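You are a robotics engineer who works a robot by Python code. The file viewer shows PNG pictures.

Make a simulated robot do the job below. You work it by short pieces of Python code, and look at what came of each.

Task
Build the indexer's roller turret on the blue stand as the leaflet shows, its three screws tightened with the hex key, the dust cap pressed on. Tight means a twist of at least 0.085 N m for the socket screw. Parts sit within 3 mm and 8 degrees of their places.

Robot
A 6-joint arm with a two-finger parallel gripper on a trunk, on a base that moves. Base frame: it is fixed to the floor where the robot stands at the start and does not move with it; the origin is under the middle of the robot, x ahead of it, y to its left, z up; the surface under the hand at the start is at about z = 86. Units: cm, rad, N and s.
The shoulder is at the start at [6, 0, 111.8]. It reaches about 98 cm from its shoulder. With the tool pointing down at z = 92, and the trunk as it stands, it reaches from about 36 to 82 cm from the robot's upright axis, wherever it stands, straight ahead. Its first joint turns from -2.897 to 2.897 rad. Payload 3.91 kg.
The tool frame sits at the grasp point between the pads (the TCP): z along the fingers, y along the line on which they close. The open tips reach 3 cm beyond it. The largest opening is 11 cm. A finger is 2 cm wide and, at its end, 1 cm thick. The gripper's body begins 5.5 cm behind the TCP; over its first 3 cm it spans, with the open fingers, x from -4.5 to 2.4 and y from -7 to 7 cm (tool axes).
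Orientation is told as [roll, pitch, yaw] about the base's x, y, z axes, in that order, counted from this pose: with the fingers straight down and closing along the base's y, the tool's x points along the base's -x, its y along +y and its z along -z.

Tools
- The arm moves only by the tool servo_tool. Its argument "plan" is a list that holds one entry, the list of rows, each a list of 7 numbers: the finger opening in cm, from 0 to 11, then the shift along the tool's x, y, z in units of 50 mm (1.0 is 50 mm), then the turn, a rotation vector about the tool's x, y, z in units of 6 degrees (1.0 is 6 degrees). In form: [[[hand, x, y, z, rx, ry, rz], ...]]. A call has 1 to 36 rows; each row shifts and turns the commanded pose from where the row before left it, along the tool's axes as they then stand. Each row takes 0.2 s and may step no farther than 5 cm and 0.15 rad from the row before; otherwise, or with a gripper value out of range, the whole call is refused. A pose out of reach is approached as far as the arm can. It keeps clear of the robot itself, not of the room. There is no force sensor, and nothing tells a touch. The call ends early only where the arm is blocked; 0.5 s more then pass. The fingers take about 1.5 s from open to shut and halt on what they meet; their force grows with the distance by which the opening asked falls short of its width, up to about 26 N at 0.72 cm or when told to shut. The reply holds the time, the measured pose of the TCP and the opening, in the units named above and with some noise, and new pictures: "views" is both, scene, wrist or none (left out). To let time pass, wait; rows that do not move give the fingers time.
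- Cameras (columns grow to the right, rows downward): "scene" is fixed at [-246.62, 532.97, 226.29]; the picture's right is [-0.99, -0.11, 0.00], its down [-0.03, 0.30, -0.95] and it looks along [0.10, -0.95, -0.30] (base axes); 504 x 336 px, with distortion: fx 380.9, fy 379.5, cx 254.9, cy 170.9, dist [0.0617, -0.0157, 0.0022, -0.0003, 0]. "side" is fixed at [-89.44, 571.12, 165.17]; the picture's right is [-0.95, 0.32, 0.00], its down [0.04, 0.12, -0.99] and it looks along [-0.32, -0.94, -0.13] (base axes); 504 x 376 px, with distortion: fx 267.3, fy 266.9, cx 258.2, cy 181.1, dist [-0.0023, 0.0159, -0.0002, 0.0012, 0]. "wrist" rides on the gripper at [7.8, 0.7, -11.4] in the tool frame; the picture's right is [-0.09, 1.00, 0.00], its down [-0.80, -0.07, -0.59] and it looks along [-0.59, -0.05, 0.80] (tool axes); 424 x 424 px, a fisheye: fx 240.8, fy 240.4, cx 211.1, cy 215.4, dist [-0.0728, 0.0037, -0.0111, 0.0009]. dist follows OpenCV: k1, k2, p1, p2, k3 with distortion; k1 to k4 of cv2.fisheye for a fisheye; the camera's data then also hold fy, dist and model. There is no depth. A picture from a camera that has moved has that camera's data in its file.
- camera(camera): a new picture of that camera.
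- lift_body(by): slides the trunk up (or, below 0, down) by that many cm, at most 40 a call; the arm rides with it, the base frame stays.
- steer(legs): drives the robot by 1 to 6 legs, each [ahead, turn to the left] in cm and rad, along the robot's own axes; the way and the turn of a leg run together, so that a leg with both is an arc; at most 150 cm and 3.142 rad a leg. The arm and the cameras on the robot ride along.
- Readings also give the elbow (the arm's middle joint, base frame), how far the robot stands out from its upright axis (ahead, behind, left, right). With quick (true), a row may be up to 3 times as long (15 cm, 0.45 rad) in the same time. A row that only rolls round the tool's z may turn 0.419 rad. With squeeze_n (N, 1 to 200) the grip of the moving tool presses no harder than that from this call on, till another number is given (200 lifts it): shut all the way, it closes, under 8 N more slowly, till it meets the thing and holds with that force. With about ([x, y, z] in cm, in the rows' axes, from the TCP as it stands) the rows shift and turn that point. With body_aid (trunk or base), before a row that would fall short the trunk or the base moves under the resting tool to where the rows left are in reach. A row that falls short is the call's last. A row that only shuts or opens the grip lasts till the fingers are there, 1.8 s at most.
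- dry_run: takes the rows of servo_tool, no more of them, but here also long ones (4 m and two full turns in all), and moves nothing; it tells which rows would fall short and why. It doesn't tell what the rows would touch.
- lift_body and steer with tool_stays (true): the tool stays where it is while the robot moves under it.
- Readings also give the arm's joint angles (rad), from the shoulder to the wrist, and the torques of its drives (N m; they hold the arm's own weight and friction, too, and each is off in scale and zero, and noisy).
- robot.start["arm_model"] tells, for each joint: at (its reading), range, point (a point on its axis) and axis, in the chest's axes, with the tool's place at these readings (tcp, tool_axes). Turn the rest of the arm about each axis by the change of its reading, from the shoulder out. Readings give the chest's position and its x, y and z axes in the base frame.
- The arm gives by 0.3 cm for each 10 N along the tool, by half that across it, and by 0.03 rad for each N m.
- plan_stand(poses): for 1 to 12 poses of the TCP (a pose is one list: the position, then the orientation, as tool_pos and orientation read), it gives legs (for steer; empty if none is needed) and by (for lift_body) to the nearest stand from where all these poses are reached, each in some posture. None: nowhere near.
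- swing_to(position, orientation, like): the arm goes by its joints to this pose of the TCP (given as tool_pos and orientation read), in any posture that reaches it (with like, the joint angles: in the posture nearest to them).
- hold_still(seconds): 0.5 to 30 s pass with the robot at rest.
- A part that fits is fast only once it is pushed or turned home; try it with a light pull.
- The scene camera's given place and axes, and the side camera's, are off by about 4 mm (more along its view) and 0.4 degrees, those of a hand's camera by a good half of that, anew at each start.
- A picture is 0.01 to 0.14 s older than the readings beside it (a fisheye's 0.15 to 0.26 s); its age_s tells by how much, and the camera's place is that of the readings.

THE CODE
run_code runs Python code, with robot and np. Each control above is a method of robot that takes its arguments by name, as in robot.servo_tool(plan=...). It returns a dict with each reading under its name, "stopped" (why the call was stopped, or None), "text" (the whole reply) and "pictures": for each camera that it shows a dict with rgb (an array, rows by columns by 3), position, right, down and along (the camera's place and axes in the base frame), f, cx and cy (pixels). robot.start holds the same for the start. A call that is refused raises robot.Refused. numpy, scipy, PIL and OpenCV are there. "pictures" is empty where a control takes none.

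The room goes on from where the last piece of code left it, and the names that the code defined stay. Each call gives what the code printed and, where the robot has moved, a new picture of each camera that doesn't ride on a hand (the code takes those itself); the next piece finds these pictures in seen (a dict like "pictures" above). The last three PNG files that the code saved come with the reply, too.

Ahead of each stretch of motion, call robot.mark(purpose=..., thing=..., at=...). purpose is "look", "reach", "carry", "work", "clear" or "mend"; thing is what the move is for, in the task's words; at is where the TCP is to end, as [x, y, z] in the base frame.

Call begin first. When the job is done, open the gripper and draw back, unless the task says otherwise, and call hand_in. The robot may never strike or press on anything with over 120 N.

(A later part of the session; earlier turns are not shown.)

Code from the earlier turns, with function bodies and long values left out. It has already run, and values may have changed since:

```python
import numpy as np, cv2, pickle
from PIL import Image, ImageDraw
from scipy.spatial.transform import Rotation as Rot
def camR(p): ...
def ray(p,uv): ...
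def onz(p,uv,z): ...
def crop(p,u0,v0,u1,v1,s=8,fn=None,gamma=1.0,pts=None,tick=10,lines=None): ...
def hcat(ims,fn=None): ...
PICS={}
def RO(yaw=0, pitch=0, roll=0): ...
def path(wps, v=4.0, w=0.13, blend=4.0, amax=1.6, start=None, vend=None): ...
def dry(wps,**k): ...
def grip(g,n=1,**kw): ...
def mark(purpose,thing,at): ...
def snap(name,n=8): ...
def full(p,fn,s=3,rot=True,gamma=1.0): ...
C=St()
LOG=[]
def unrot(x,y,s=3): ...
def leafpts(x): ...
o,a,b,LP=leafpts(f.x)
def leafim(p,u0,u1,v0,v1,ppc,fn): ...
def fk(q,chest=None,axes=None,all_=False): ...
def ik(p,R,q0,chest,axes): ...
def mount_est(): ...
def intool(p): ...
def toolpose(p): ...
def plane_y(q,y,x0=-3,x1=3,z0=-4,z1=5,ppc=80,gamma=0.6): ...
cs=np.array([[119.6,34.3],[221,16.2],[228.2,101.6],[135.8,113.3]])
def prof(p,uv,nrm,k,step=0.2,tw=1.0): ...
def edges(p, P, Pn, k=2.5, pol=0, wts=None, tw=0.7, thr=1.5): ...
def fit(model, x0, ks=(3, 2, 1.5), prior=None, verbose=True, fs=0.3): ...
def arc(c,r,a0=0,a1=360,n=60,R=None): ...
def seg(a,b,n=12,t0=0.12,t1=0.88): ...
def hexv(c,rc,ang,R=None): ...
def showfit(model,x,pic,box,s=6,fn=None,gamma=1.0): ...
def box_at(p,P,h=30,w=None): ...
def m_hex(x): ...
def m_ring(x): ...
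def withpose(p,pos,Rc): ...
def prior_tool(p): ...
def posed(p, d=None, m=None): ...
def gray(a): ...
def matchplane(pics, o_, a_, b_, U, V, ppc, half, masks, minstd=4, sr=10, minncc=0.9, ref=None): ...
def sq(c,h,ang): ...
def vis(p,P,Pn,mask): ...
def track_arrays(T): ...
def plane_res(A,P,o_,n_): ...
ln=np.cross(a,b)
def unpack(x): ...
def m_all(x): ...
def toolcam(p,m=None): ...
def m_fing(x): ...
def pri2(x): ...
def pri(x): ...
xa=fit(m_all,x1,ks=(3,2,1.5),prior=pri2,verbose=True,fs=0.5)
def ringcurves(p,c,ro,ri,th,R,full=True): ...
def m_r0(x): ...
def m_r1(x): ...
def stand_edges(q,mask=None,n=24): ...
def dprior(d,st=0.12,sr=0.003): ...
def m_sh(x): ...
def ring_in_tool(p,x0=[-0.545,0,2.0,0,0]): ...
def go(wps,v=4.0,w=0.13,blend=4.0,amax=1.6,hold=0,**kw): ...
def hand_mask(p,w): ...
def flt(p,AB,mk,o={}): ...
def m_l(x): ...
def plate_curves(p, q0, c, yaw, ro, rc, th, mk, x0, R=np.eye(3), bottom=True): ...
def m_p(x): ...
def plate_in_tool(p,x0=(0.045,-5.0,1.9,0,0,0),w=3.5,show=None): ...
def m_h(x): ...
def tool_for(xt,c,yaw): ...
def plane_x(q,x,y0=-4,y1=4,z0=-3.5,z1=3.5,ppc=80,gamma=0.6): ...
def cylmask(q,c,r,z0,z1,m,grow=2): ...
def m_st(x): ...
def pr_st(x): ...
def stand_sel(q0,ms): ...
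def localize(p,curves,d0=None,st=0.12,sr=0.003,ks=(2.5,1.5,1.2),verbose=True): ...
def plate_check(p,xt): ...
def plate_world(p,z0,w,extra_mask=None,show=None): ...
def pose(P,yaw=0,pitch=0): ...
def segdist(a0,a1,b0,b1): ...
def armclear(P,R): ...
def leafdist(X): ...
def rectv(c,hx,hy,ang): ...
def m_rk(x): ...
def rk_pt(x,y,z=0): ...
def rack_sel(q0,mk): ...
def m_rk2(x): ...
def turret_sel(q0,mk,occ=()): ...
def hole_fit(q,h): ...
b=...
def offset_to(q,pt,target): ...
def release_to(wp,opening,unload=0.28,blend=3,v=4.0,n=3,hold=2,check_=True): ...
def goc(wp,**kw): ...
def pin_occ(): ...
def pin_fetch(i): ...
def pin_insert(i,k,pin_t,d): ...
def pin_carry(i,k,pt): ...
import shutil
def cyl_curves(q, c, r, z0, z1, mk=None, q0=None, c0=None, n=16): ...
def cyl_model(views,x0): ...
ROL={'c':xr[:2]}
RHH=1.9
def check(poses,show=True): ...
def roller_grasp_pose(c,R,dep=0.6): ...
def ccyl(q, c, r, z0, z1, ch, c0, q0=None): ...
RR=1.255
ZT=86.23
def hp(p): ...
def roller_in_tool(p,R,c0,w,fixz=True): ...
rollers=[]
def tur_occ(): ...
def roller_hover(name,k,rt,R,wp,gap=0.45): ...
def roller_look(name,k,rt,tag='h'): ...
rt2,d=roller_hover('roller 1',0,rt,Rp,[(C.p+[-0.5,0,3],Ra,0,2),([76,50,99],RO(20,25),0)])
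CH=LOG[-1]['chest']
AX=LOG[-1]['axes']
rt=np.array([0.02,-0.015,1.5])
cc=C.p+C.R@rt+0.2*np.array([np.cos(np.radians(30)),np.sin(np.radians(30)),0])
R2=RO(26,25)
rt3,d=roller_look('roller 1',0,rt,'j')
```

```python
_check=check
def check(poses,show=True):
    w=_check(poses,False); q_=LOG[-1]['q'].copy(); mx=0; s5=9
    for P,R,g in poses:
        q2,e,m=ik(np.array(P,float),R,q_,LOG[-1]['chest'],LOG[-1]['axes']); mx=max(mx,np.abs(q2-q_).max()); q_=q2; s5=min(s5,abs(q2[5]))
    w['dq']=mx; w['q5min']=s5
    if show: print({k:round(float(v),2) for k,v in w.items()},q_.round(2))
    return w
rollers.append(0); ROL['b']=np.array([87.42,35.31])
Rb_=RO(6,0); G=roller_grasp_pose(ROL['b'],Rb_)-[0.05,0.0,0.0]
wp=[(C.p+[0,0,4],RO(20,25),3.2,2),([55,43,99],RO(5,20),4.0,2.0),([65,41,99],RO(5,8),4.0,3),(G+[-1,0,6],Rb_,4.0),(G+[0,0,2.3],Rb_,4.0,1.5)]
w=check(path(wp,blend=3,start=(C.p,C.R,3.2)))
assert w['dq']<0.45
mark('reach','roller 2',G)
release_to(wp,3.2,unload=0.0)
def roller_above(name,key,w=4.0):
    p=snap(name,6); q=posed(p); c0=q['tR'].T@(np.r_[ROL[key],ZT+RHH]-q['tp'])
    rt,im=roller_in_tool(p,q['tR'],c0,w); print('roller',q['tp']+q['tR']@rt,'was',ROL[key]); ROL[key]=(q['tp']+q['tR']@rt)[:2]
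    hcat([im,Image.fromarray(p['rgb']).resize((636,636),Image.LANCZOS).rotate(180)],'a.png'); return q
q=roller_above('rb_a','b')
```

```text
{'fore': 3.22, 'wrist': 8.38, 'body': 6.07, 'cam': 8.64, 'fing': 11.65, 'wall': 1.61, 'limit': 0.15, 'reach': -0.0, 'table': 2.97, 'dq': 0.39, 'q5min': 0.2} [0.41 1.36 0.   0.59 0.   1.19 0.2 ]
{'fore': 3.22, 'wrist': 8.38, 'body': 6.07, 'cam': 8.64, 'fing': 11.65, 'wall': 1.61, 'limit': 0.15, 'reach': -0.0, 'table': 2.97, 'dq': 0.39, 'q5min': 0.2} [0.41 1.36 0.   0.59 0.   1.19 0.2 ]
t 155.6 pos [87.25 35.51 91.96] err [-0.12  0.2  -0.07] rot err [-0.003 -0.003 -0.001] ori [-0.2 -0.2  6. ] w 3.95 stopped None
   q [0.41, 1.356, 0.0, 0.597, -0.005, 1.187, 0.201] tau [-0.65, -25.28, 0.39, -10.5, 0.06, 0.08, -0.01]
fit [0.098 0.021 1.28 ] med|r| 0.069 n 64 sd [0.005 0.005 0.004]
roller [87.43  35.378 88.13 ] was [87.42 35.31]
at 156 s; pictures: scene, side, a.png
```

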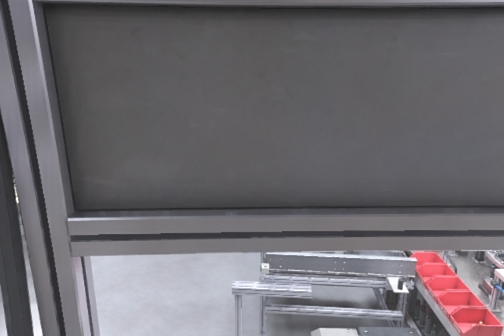

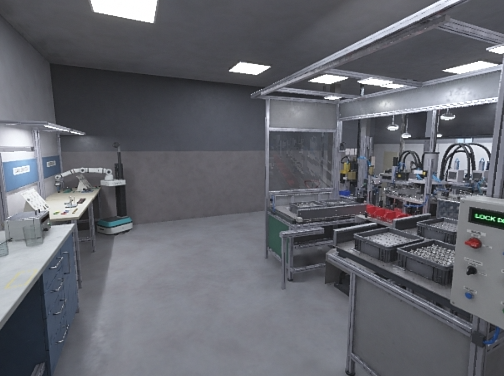

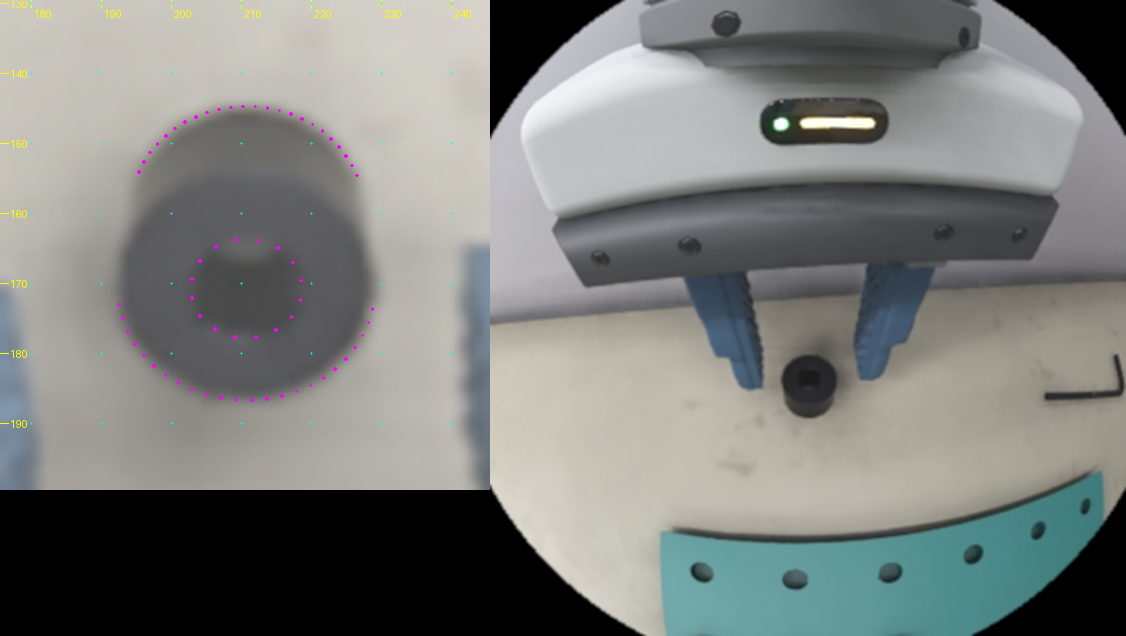

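```python
def roller_take(name,key,q):
    d=np.r_[ROL[key],ZT+RHH-0.6]-(q['tp']+q['tR']@[0,0,2.2]); d[2]+=0.05
    go([(C.p+d*[1,1,0.3],None,None),(C.p+d,None,None)],v=1.2,amax=0.7,blend=0.5,hold=0)
    grip(0)
    p=snap(name+'g',6); q=posed(p); c0=q['tR'].T@(np.r_[ROL[key],ZT+RHH]-q['tp']); c0[1]=0
    rt,im=roller_in_tool(p,q['tR'],c0,2.5); cam=toolcam(p)['position']; s_=(1.27/LASTR[0])**0.7
    rt_=cam+(rt-cam)*s_; print('rt',rt,'->',rt_); im.save('b.png'); assert 2.3<C.r['gripper_width']<2.6
    return rt_
LASTR=[0]
def roller_in_tool(p,R,c0,w,fixz=True):
    tc=toolcam(p); q=withpose(tc,R@tc['position'],camR(tc)@R.T); mk=hand_mask(p,w+0.25); c0=R@np.array(c0,float)
    def curves(x): return cyl_curves(q,x,x[2],c0[2]-RHH,c0[2],c0=c0,n=24)[:2]
    sel=[vis(q,A,B,mk) for A,B in curves(np.r_[c0[:2],RR])]
    def m(x): return [(q,A[ok],B[ok],dict(thr=2)) for (A,B),ok in zip(curves(x),sel) if ok.any()]+[(q,*arc([x[0],x[1],c0[2]],0.55,0,360,16),dict(thr=1.0))]
    x=fit(m,np.r_[c0[:2],RR],ks=(5,2.5,1.2)); LASTR[0]=x[2]
    im=crop(q,*box_at(q,[x[0],x[1],c0[2]-0.9],35),7,pts=np.concatenate([m_[1] for m_ in m(x)]),gamma=0.55)
    return R.T@np.r_[x[:2],c0[2]],im
rt=roller_take('roller 2','b',q)
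rt2,d=roller_hover('roller 2',2,rt,RO(-8,0),[(C.p+[-0.3,0,3],None,0,2),([80,38,98],RO(3,0),0),([60,41,100],RO(-4,0),0)])
```

```text
t 156.6 pos [87.57 35.53 89.78] err [ 0.107  0.193 -0.013] rot err [-0.003 -0.003 -0.001] ori [-0.2 -0.2  6. ] w 3.95 stopped None
   q [0.41, 1.407, 0.0, 0.552, -0.005, 1.182, 0.201] tau [-1.25, -24.71, 0.22, -10.74, 0.09, 0.23, -0.03]
t 157.4 pos [87.59 35.54 89.82] err [0.127 0.203 0.027] rot err [-0.003 -0.003 -0.001] ori [-0.2 -0.2  6. ] w 2.48 stopped None
   q [0.41, 1.407, 0.0, 0.548, -0.005, 1.185, 0.201] tau [-0.71, -25.11, 0.44, -10.76, 0.01, 0.26, -0.09]
fit [-0.053 -0.022  1.275] med|r| 0.1 n 57 sd [0.005 0.006 0.004]
rt [ 0.06  -0.011  1.719] -> [ 0.078 -0.01   1.686]
{'fore': 2.4, 'wrist': 8.21, 'body': 5.77, 'cam': 9.69, 'fing': 12.62, 'wall': 1.62, 'limit': 0.24, 'reach': -0.0, 'table': 1.76, 'dq': 0.19, 'q5min': 0.34} [-0.16  0.48  0.    2.32  0.    0.34  1.02]
t 161.5 pos [39.21 42.16 97.65] err [ 0.003  0.222 -0.036] rot err [-0.006 -0.001 -0.   ] ori [-0.3 -0.1 -8. ] w 2.52 stopped None
   q [-0.168, 0.483, 0.0, 2.314, -0.005, 0.349, 1.025] tau [-0.8, -14.0, 0.4, -5.1, 0.01, 0.27, -0.12]
fit [0.012 0.119 0.037 0.002 0.    0.   ] med|r| 0.064 n 62 sd [0.02  0.026 0.02  0.002 0.003 0.002]
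fit [-0.083 -0.008  1.268] med|r| 0.141 n 54 sd [0.005 0.007 0.005]
rt [ 0.083 -0.017  1.686] tool-cmd [ 0.021  0.191 -0.003] to go [ 0.043 -0.122 -3.157]
at 162 s; pictures: scene, side, b.png, a.png
```

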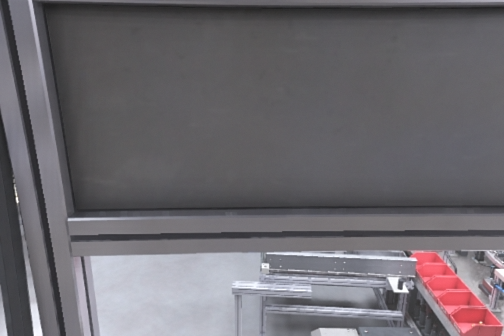

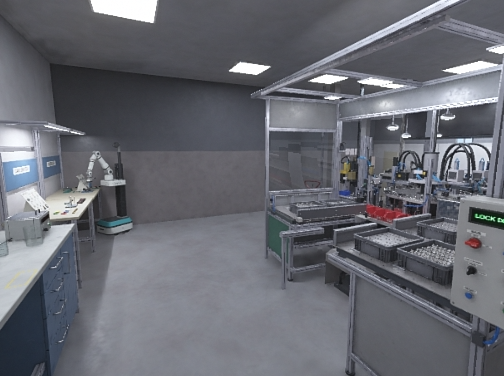

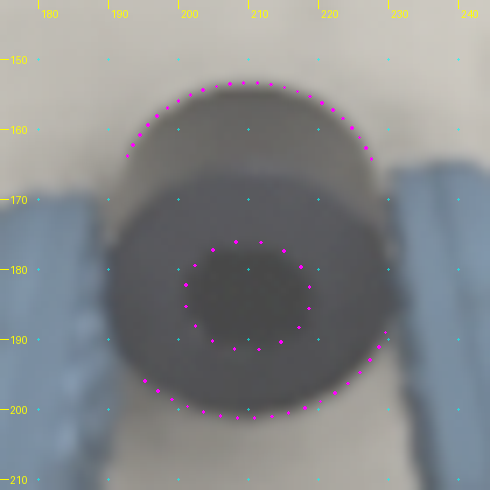

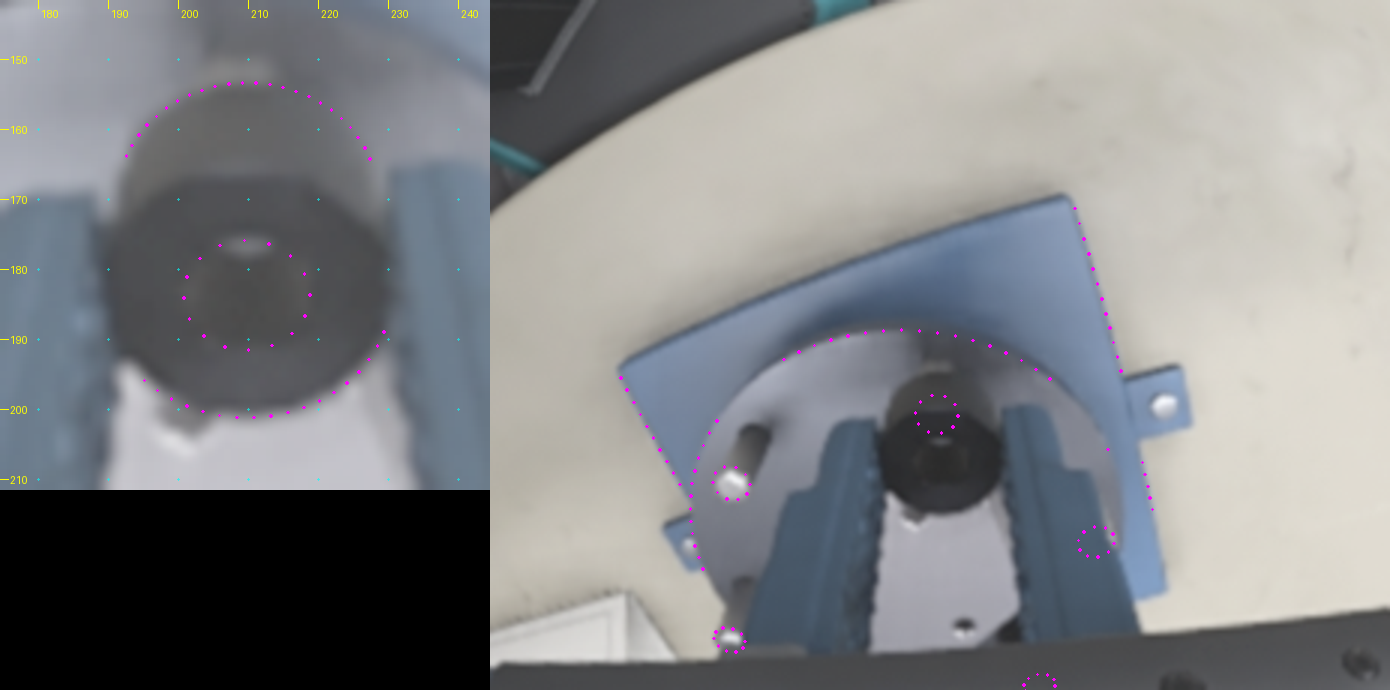

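```python
def roller_insert(name,k,rt2,d):
    mark('work',name,C.p+d)
    go([(C.p+[d[0],d[1],-0.05],None,0,0.2),(C.p+[d[0],d[1],-1.05],None,0,0.45)],amax=0.3,blend=0.06,hold=1)
    rt3,d2=roller_look(name,k,rt2,'i'); shutil.copy('a.png','b.png')
    assert np.linalg.norm(rt3-rt2)<0.17 and abs(d2[2]-(d[2]+1.05))<0.22,'caught?'
    go([(C.p+[0,0,d[2]+1.05-0.08],None,0)],v=0.8,amax=0.5,hold=1)
    rt4,d3=roller_look(name,k,rt2,'j'); return d3
d3=roller_insert('roller 2',2,rt2,d)
```

```text
t 162.7 pos [39.23 42.06 96.52] err [-0.02   0.243 -0.116] rot err [-0.006 -0.001 -0.   ] ori [-0.3 -0.1 -8. ] w 2.52 stopped None
   q [-0.166, 0.51, 0.0, 2.314, -0.005, 0.321, 1.023] tau [-1.42, -14.32, 0.8, -4.68, -0.04, 0.28, -0.09]
fit [ 0.005  0.13   0.133  0.001 -0.     0.   ] med|r| 0.073 n 64 sd [0.017 0.021 0.018 0.002 0.003 0.002]
fit [-0.082 -0.013  1.274] med|r| 0.251 n 41 sd [0.009 0.009 0.007]
rt [ 0.082 -0.02   1.686] tool-cmd [0.018 0.208 0.113] to go [ 0.002 -0.012 -2.223]
t 163.7 pos [39.37 42.08 94.53] err [0.12  0.263 0.081] rot err [-0.006  0.001 -0.   ] ori [-0.3  0.  -8. ] w 2.52 stopped None
   q [-0.164, 0.567, 0.0, 2.311, -0.007, 0.269, 1.023] tau [-1.62, -12.73, 0.18, -4.37, -0.02, 0.07, 0.04]
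fit [-0.007  0.124  0.26   0.    -0.001  0.001] med|r| 0.101 n 63 sd [0.015 0.017 0.015 0.002 0.003 0.002]
fit [-0.078 -0.006  1.279] med|r| 0.168 n 46 sd [0.006 0.008 0.005]
rt [ 0.079 -0.011  1.686] tool-cmd [0.052 0.221 0.276] to go [-0.035 -0.033 -0.199]
at 164 s; pictures: scene, side, b.png, a.png
```

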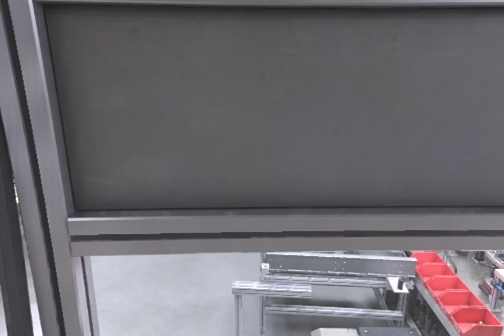

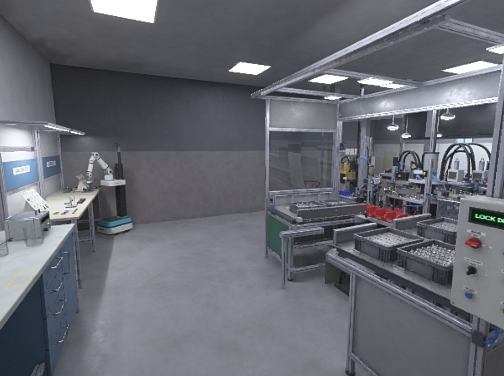

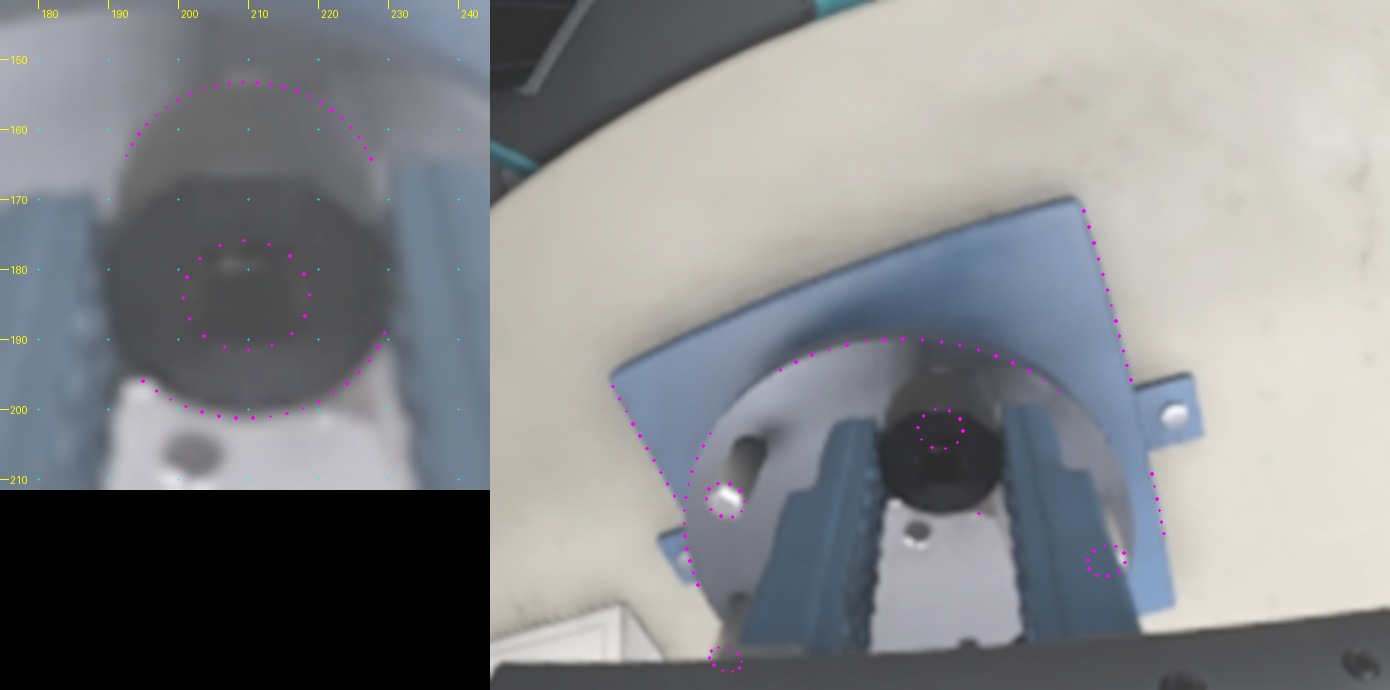

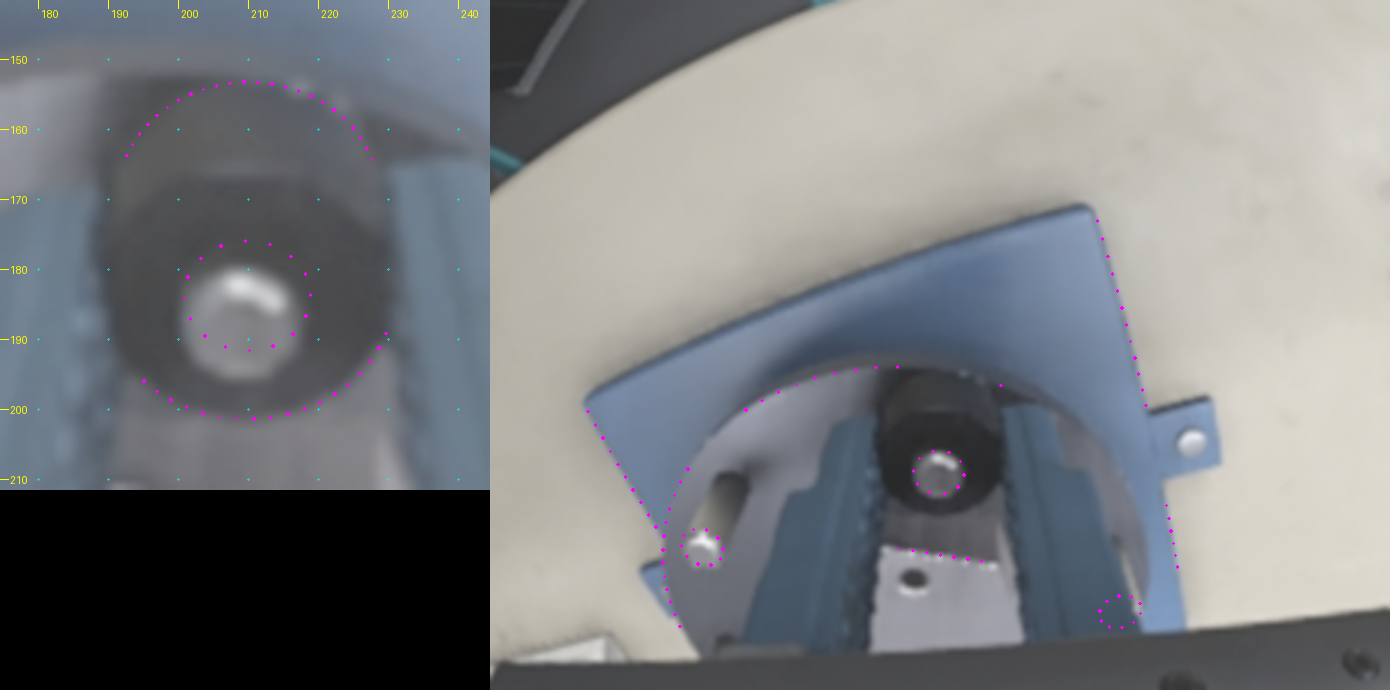

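```python
rollers.append(2); ROL['c']=np.array([77.17,11.25])
Rc=RO(-20,0); G=roller_grasp_pose(ROL['c'],Rc)-[0.05,0.1,0.0]
wp=[(C.p*[1,1,0]+[0,0,98.5],None,3.2,2.5),([57,41,98.5],RO(-10,0),4.0),([76,40,97],RO(-14,0),4.0),(G+[0.5,2,6],Rc,4.0),(G+[0,0,2.3],Rc,4.0,1.5)]
mark('reach','roller 3',G)
release_to(wp,3.2,unload=0.05,blend=5)
q=roller_above('rc_a','c'); full(PICS['rc_a'],'b.png')
```

```text
{'fore': 5.49, 'wrist': 8.41, 'body': 5.57, 'cam': 5.31, 'fing': 10.61, 'wall': 10.74, 'limit': 0.24, 'reach': -0.0, 'table': 2.97, 'dq': 0.14, 'q5min': 0.28} [ 0.74  0.96  0.    1.47 -0.    0.72  0.32]
t 169.7 pos [77.17 11.24 92.16] err [0.05 0.09 0.13] rot err [ 0.001 -0.004 -0.001] ori [  0.1  -0.2 -20.1] w 3.99 stopped None
   q [0.74, 0.955, 0.0, 1.468, 0.002, 0.714, 0.321] tau [-1.2, -21.58, 0.55, -7.89, -0.02, 0.29, -0.02]
fit [-0.005  0.013  1.278] med|r| 0.094 n 63 sd [0.005 0.005 0.004]
roller [77.136 11.17  88.13 ] was [77.17 11.25]
at 170 s; pictures: scene, side, a.png, b.png
```

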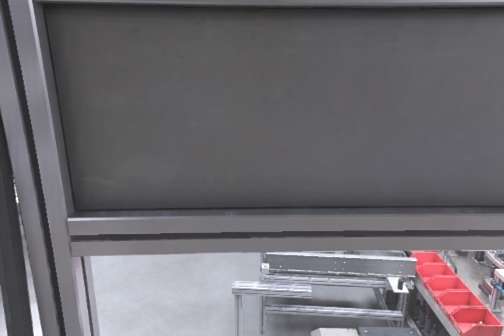

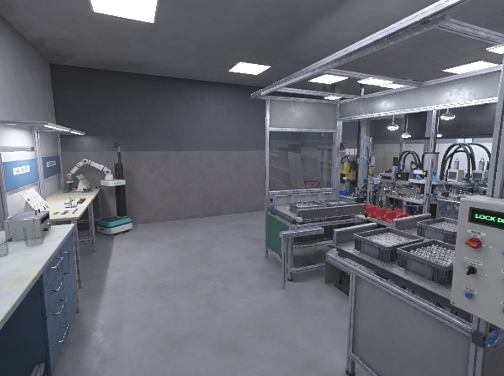

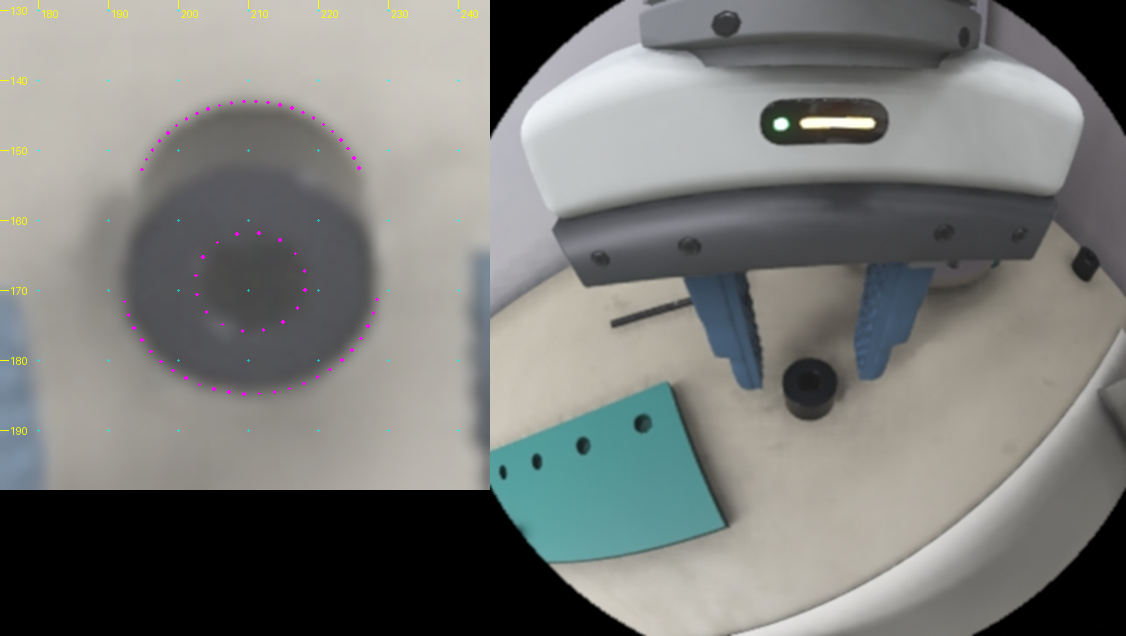

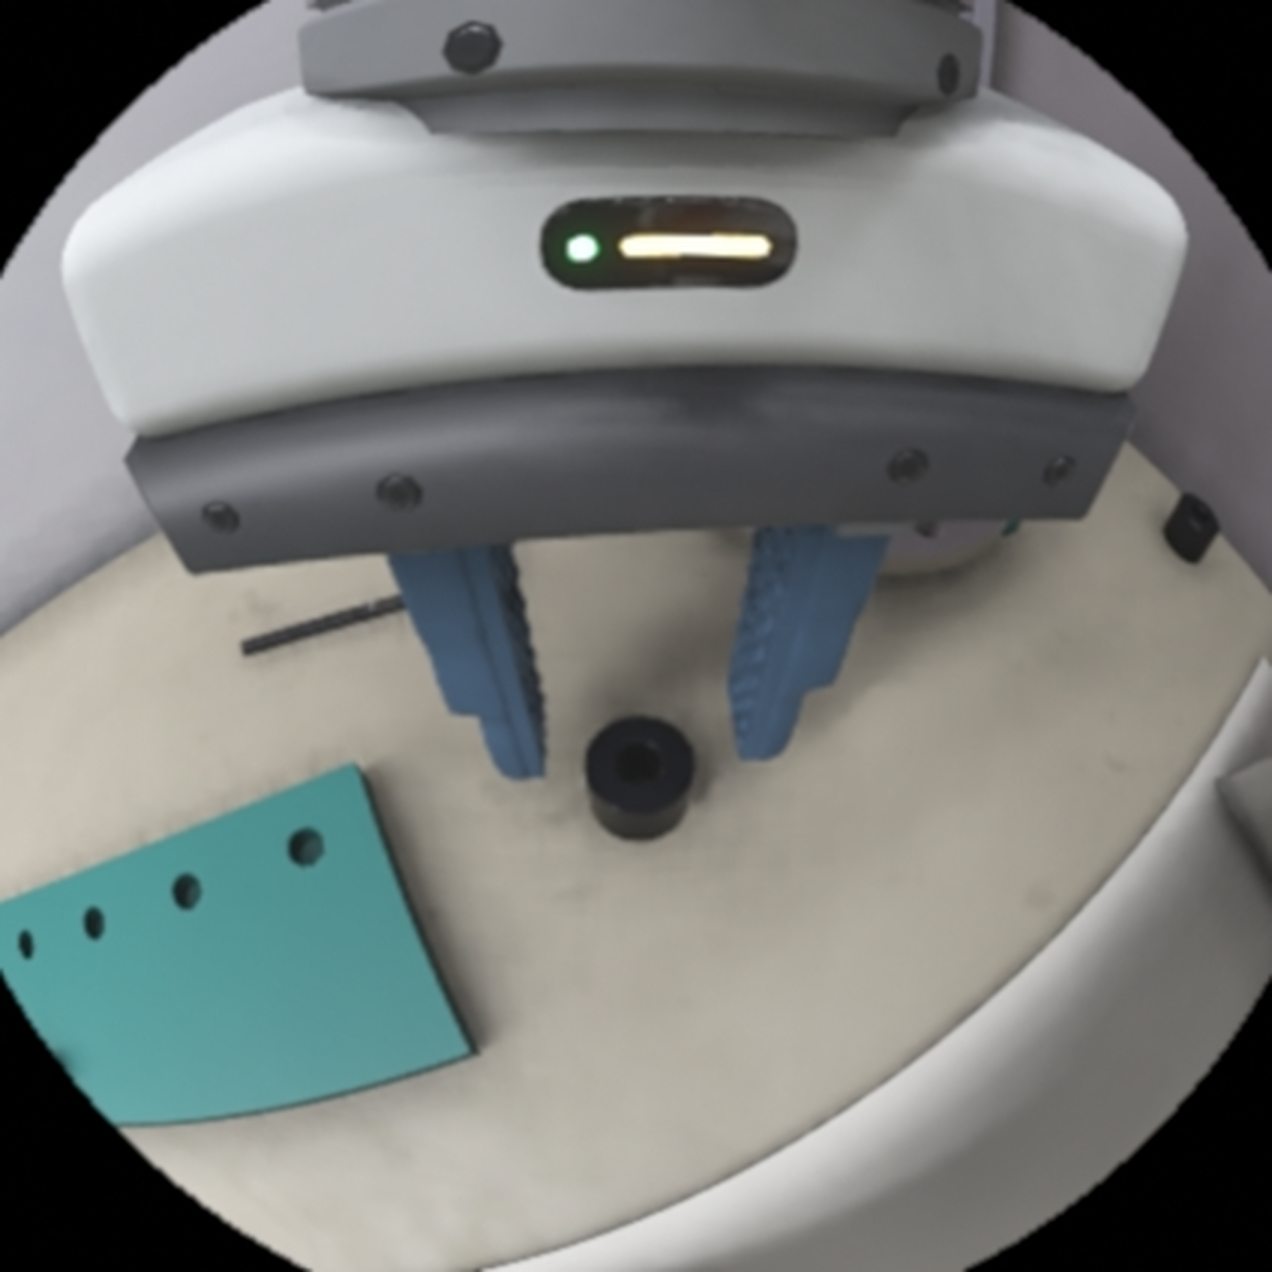

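```python
qd=q
rt=roller_take('roller 3','c',q)
OFF_S=np.array([0.05,0.13,0.05])
rt2,d=roller_hover('roller 3',5,rt,RO(-14,0),[(C.p+[0,0,3],None,0,2),([77.5,17,96],RO(-18,0),0),([76,40,98],RO(-14,0),0),([57,39.5,100],RO(-14,0),0)])
```

```text
t 170.8 pos [77.1  11.27 89.73] err [-0.009  0.107  0.021] rot err [ 0.001 -0.004 -0.001] ori [  0.1  -0.2 -20.1] w 3.99 stopped None
   q [0.74, 0.997, 0.0, 1.461, 0.002, 0.681, 0.323] tau [-0.7, -22.02, 0.32, -8.43, 0.02, 0.14, -0.05]
t 171.6 pos [77.14 11.34 89.71] err [0.031 0.177 0.001] rot err [ 0.001 -0.004 -0.001] ori [  0.1  -0.2 -20.1] w 2.51 stopped None
   q [0.74, 0.997, 0.0, 1.459, 0.0, 0.682, 0.323] tau [-0.91, -21.3, 0.53, -8.19, 0.05, 0.17, -0.01]
fit [ 0.016 -0.001  1.271] med|r| 0.104 n 54 sd [0.005 0.007 0.004]
rt [-0.011  0.003  1.577] -> [-0.006  0.004  1.57 ]
{'fore': 4.75, 'wrist': 7.35, 'body': 3.5, 'cam': 5.1, 'fing': 9.14, 'wall': 10.66, 'limit': 0.37, 'reach': -0.0, 'table': 1.75, 'dq': 0.15, 'q5min': 0.41} [0.09 0.54 0.   2.19 0.   0.41 0.86]
t 176.0 pos [49.29 37.53 97.68] err [-0.045  0.192  0.08 ] rot err [-0.002  0.    -0.004] ori [ -0.1   0.  -14.2] w 2.49 stopped None
   q [0.091, 0.539, 0.0, 2.185, -0.002, 0.419, 0.869] tau [-1.48, -15.05, -0.09, -6.34, 0.0, 0.26, -0.05]
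fit [ 0.009  0.151  0.09  -0.002 -0.    -0.001] med|r| 0.127 n 167 sd [0.013 0.014 0.014 0.001 0.001 0.001]
fit [-0.011 -0.01   1.269] med|r| 0.102 n 53 sd [0.005 0.006 0.004]
rt [ 0.009 -0.007  1.57 ] tool-cmd [0.03  0.207 0.11 ] to go [ 0.038 -0.065 -3.3  ]
at 176 s; pictures: scene, side, b.png, a.png
```

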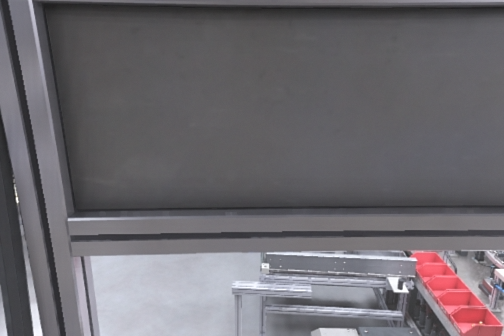

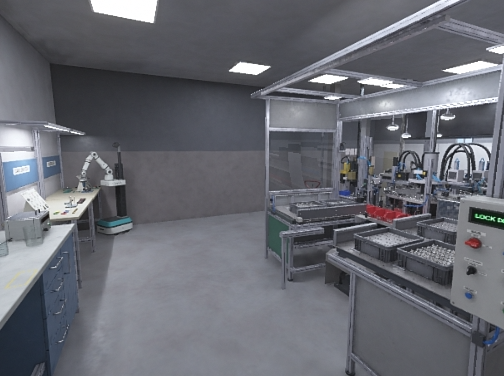

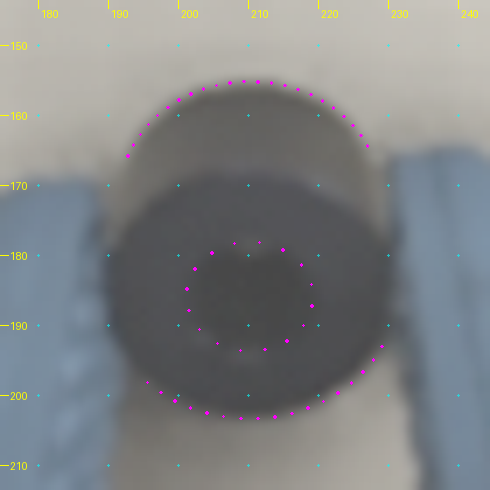

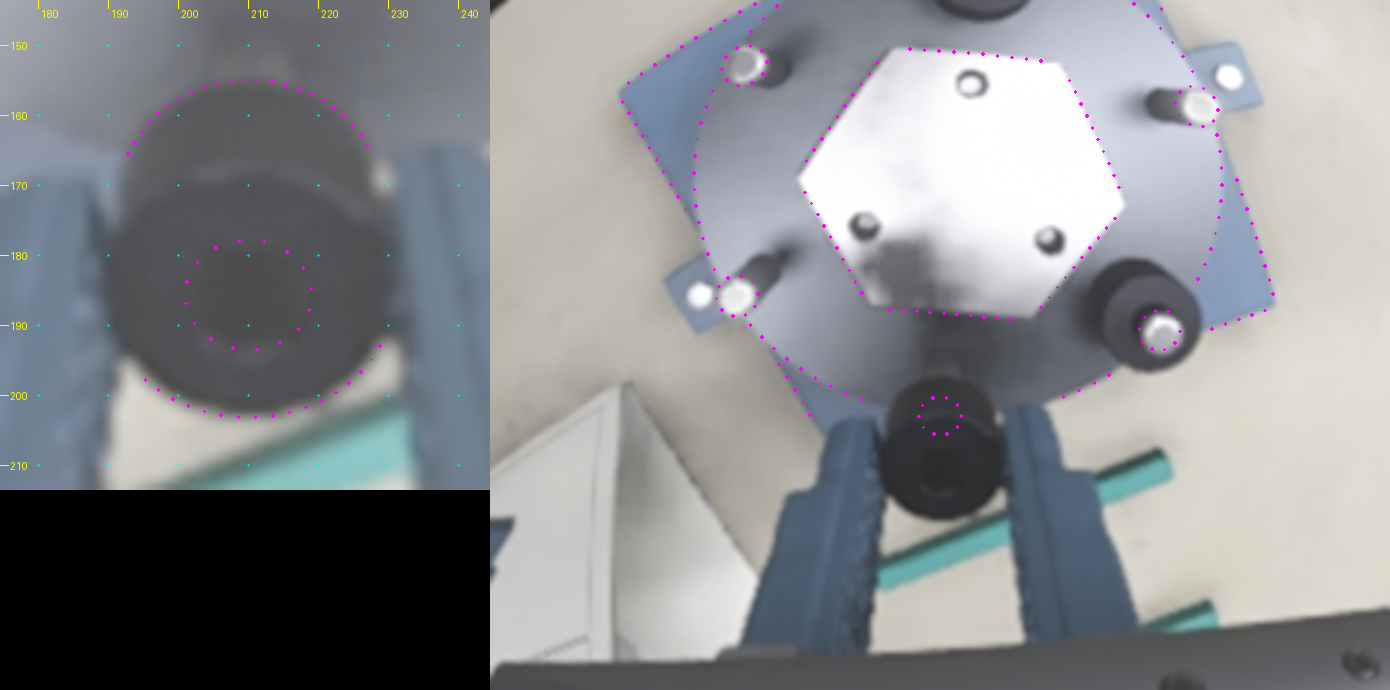

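```python
d3=roller_insert('roller 3',5,rt2,d); rollers.append(5)
qd=localize(PICS['rc_a'],rack_sel(posed(PICS['rc_a']),hand_mask(PICS['rc_a'],4)),st=0.08,sr=0.002)
c=onz(qd,unrot(1196,518),88.13); print(c, onz(posed(PICS['s0']),(711/3,730/3),86.23))
x0=[c[0],c[1],1.26,ZT,ZT+1.9]; m=cyl_model([(qd,hand_mask(PICS['rc_a'],4))],x0); x=fit(m,x0,ks=(3,2,1.2),prior=lambda x:[(x[3]-ZT)*5,(x[4]-ZT-1.9)*5]); ROL['d']=x[:2]
print('table edge',onz(qd,np.array([unrot(1135,448),unrot(1262,595)]),ZT))
P1=posed(PICS['leaf1'],xa[25:31]); n_=Rot.from_rotvec(xa[8]*a+xa[9]*b).apply(ln); o2=o+ln*xa[10]
for c_ in cs:
    dd=ray(P1,c_); print(P1['position']+dd*((o2-P1['position'])@n_)/(dd@n_))
for yw,pt_,rl in [(-84,0,0),(-60,0,0),(-84,15,0),(-84,0,12),(-84,0,-12),(-30,0,0)]:
    R=RO(yw,pt_,rl); print(yw,pt_,rl,end=' '); check([(roller_grasp_pose(ROL['d'],R),R,4)])
```

```text
t 177.4 pos [49.56 37.44 96.5 ] err [ 0.187  0.167 -0.05 ] rot err [-0.002  0.    -0.004] ori [ -0.1   0.  -14.2] w 2.49 stopped None
   q [0.094, 0.564, 0.0, 2.183, -0.002, 0.394, 0.867] tau [-0.88, -13.96, 0.52, -5.78, -0.03, 0.16, -0.06]
fit [-0.002  0.173  0.083 -0.003 -0.001 -0.002] med|r| 0.158 n 161 sd [0.012 0.012 0.014 0.001 0.001 0.001]
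fit [-0.004 -0.016  1.267] med|r| 0.126 n 50 sd [0.005 0.006 0.004]
rt [ 0.004 -0.011  1.57 ] tool-cmd [0.065 0.216 0.083] to go [-0.041 -0.002 -2.223]
t 178.5 pos [49.41 37.44 94.52] err [0.037 0.167 0.301] rot err [ 0.     0.    -0.004] ori [  0.    0.  -14.2] w 2.52 stopped None
   q [0.093, 0.618, 0.0, 2.18, -0.002, 0.346, 0.869] tau [-1.0, -13.77, 0.25, -4.81, -0.04, 0.19, 0.0]
fit [ 0.045  0.18   0.23  -0.003 -0.001 -0.001] med|r| 0.173 n 151 sd [0.008 0.009 0.012 0.001 0.001 0.001]
fit [-0.013 -0.015  1.277] med|r| 0.107 n 38 sd [0.006 0.007 0.005]
rt [ 0.013 -0.014  1.57 ] tool-cmd [0.05  0.242 0.344] to go [-0.018 -0.03  -0.154]
fit [-0.003  0.079  0.007 -0.    -0.     0.001] med|r| 0.036 n 37 sd [0.046 0.019 0.07  0.002 0.002 0.001]
[ 75.845 -14.485  88.13 ] [ 75.891 -14.965  86.23 ]
fit [ 75.883 -15.137   1.231  86.216  88.147] med|r| 0.041 n 46 sd [0.019 0.088 0.013 0.051 0.046]
table edge [[ 81.53  -18.501  86.23 ]
 [ 71.119 -18.628  86.23 ]]
Traceback (most recent call last):
  File "code75", line 7, in <module>
    P1=posed(PICS['leaf1'],xa[25:31]); n_=Rot.from_rotvec(xa[8]*a+xa[9]*b).apply(ln); o2=o+ln*xa[10]
                                                                  ~~~~~^~
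TypeError: can't multiply sequence by non-int of type 'numpy.float64'
at 179 s; pictures: scene, side, b.png, a.png
```

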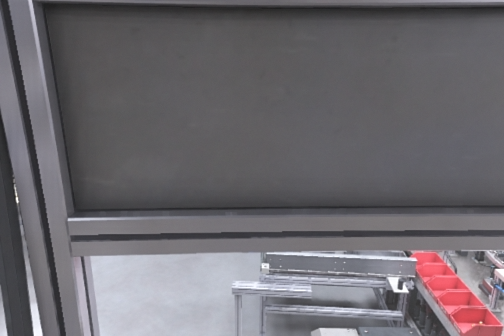

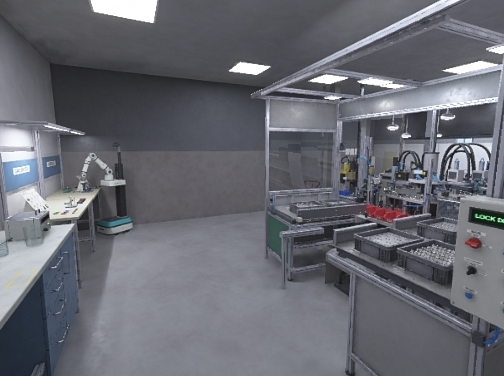

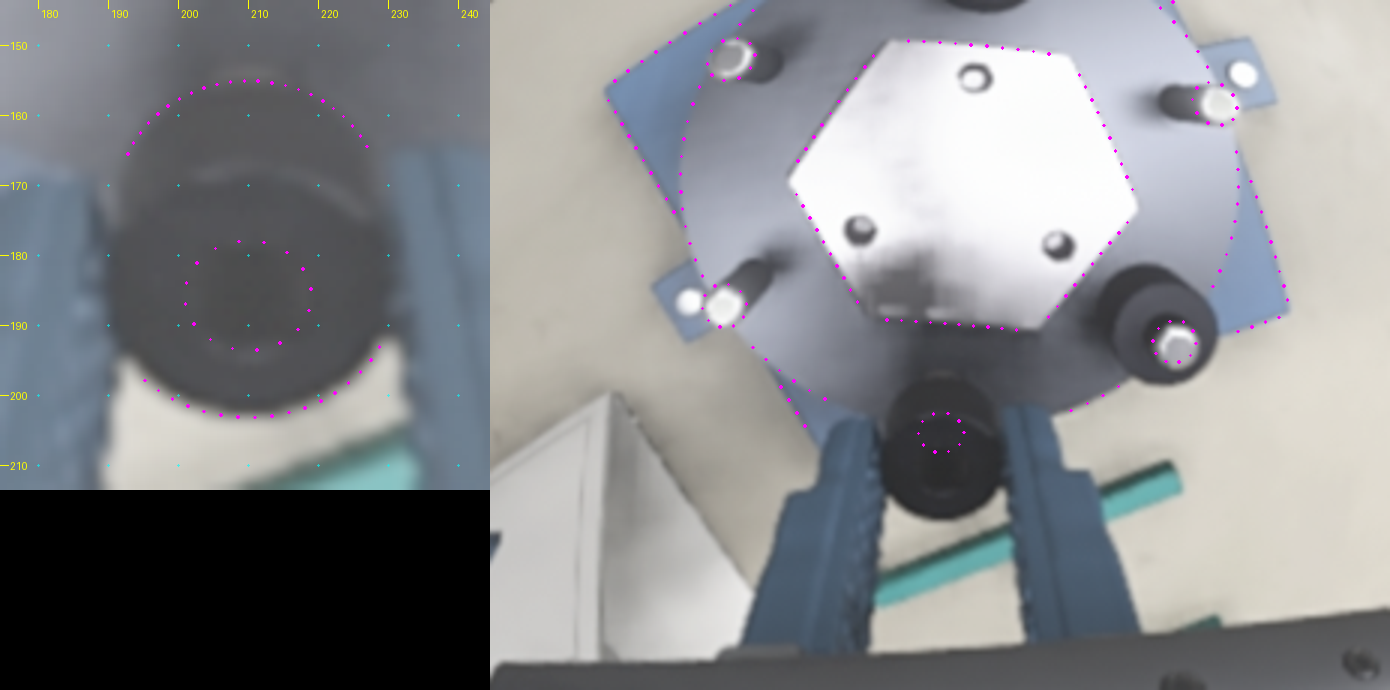

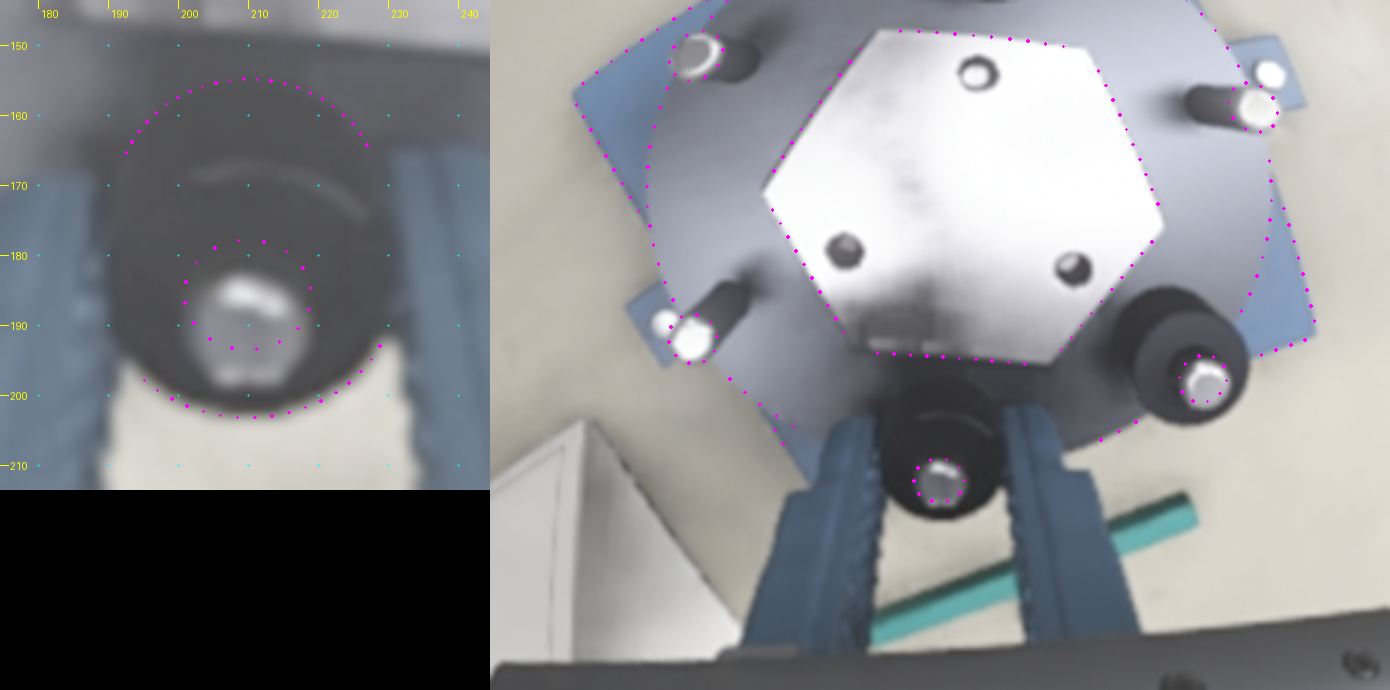

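```python
o_l,a_l,b_l,_=leafpts(np.array([46.342,26.697,0.07,1.052,42.421,30.39]))
P1=posed(PICS['leaf1'],xa[25:31]); n_=Rot.from_rotvec(xa[8]*a_l+xa[9]*b_l).apply(ln); o2=o_l+ln*xa[10]
LC=[]
for c_ in [unrot(158,672),unrot(1078,604),unrot(1062,1150),unrot(280,1222)]:
    dd=ray(P1,c_); LC.append(P1['position']+dd*((o2-P1['position'])@n_)/(dd@n_))
print(np.array(LC))
ROL['d']=np.array([75.88,-15.0])
for yw,pt_,rl in [(-84,0,0),(-60,0,0),(-84,15,0),(-84,0,12),(-84,0,-12),(-30,0,0)]:
    R=RO(yw,pt_,rl); print(yw,pt_,rl,end=' '); check([(roller_grasp_pose(ROL['d'],R),R,4)])
S=[robot.camera(camera='side')['pictures']['side'] for i in range(30)]
sp=dict(S[0]); sp['rgb']=np.mean([q_['rgb'].astype(float) for q_ in S],0).round().astype(np.uint8)
_,_,pts=fk(LOG[-1]['q'],LOG[-1]['chest'],LOG[-1]['axes'],True)
crop(sp,65,140,130,195,18,'a.png',gamma=0.9,pts=np.r_[pts,LC,[C.p]]); print(pts)
```

```text
[[ 61.691  27.484 112.922]
 [ 64.857 -14.527 112.895]
 [ 49.769 -15.744  86.486]
 [ 46.902  26.225  87.027]]
-84 0 0 {'fore': 1.3, 'wrist': 6.6, 'body': 9.11, 'cam': 11.74, 'fing': 16.6, 'wall': 3.25, 'limit': 0.96, 'reach': -0.0, 'table': 0.67, 'dq': 1.05, 'q5min': 0.82} [ 1.14  1.1   0.    1.22 -0.    0.82  1.04]
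-60 0 0 {'fore': 1.3, 'wrist': 6.6, 'body': 9.15, 'cam': 9.08, 'fing': 16.6, 'wall': 1.11, 'limit': 0.96, 'reach': -0.0, 'table': 0.67, 'dq': 1.05, 'q5min': 0.82} [ 1.14  1.1   0.    1.22 -0.    0.82  0.62]
-84 15 0 {'fore': 1.3, 'wrist': 6.53, 'body': 9.19, 'cam': 12.42, 'fing': 16.6, 'wall': 5.68, 'limit': 1.01, 'reach': -0.0, 'table': 0.43, 'dq': 0.97, 'q5min': 0.65} [ 1.06  1.05  0.    1.36 -0.39  0.65  1.42]
-84 0 12 {'fore': -1.35, 'wrist': 2.35, 'body': 7.73, 'cam': 8.91, 'fing': 16.09, 'wall': 3.26, 'limit': 1.03, 'reach': -0.0, 'table': 0.06, 'dq': 1.09, 'q5min': 0.54} [1.18 1.03 0.   1.42 0.22 0.54 0.81]
-84 0 -12 {'fore': 2.03, 'wrist': 11.28, 'body': 11.04, 'cam': 14.9, 'fing': 17.34, 'wall': 3.24, 'limit': 0.84, 'reach': -0.0, 'table': 0.06, 'dq': 1.2, 'q5min': 1.13} [ 1.11  1.22  0.    0.98 -0.11  1.13  1.13]
-30 0 0 {'fore': 1.3, 'wrist': 6.6, 'body': 11.65, 'cam': 5.98, 'fing': 17.35, 'wall': -0.25, 'limit': 0.96, 'reach': -0.0, 'table': 0.67, 'dq': 1.05, 'q5min': 0.82} [ 1.14  1.1   0.    1.22 -0.    0.82  0.09]
[[ 15.066  12.939 102.062]
 [ 15.063  12.936 118.062]
 [ 20.717  16.971 127.838]
 [ 36.433  28.174 148.482]
 [ 42.578  32.555 138.602]
 [ 49.49   37.481 114.91 ]
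 [ 49.48   37.468 107.91 ]]
at 179 s; pictures: a.png
```

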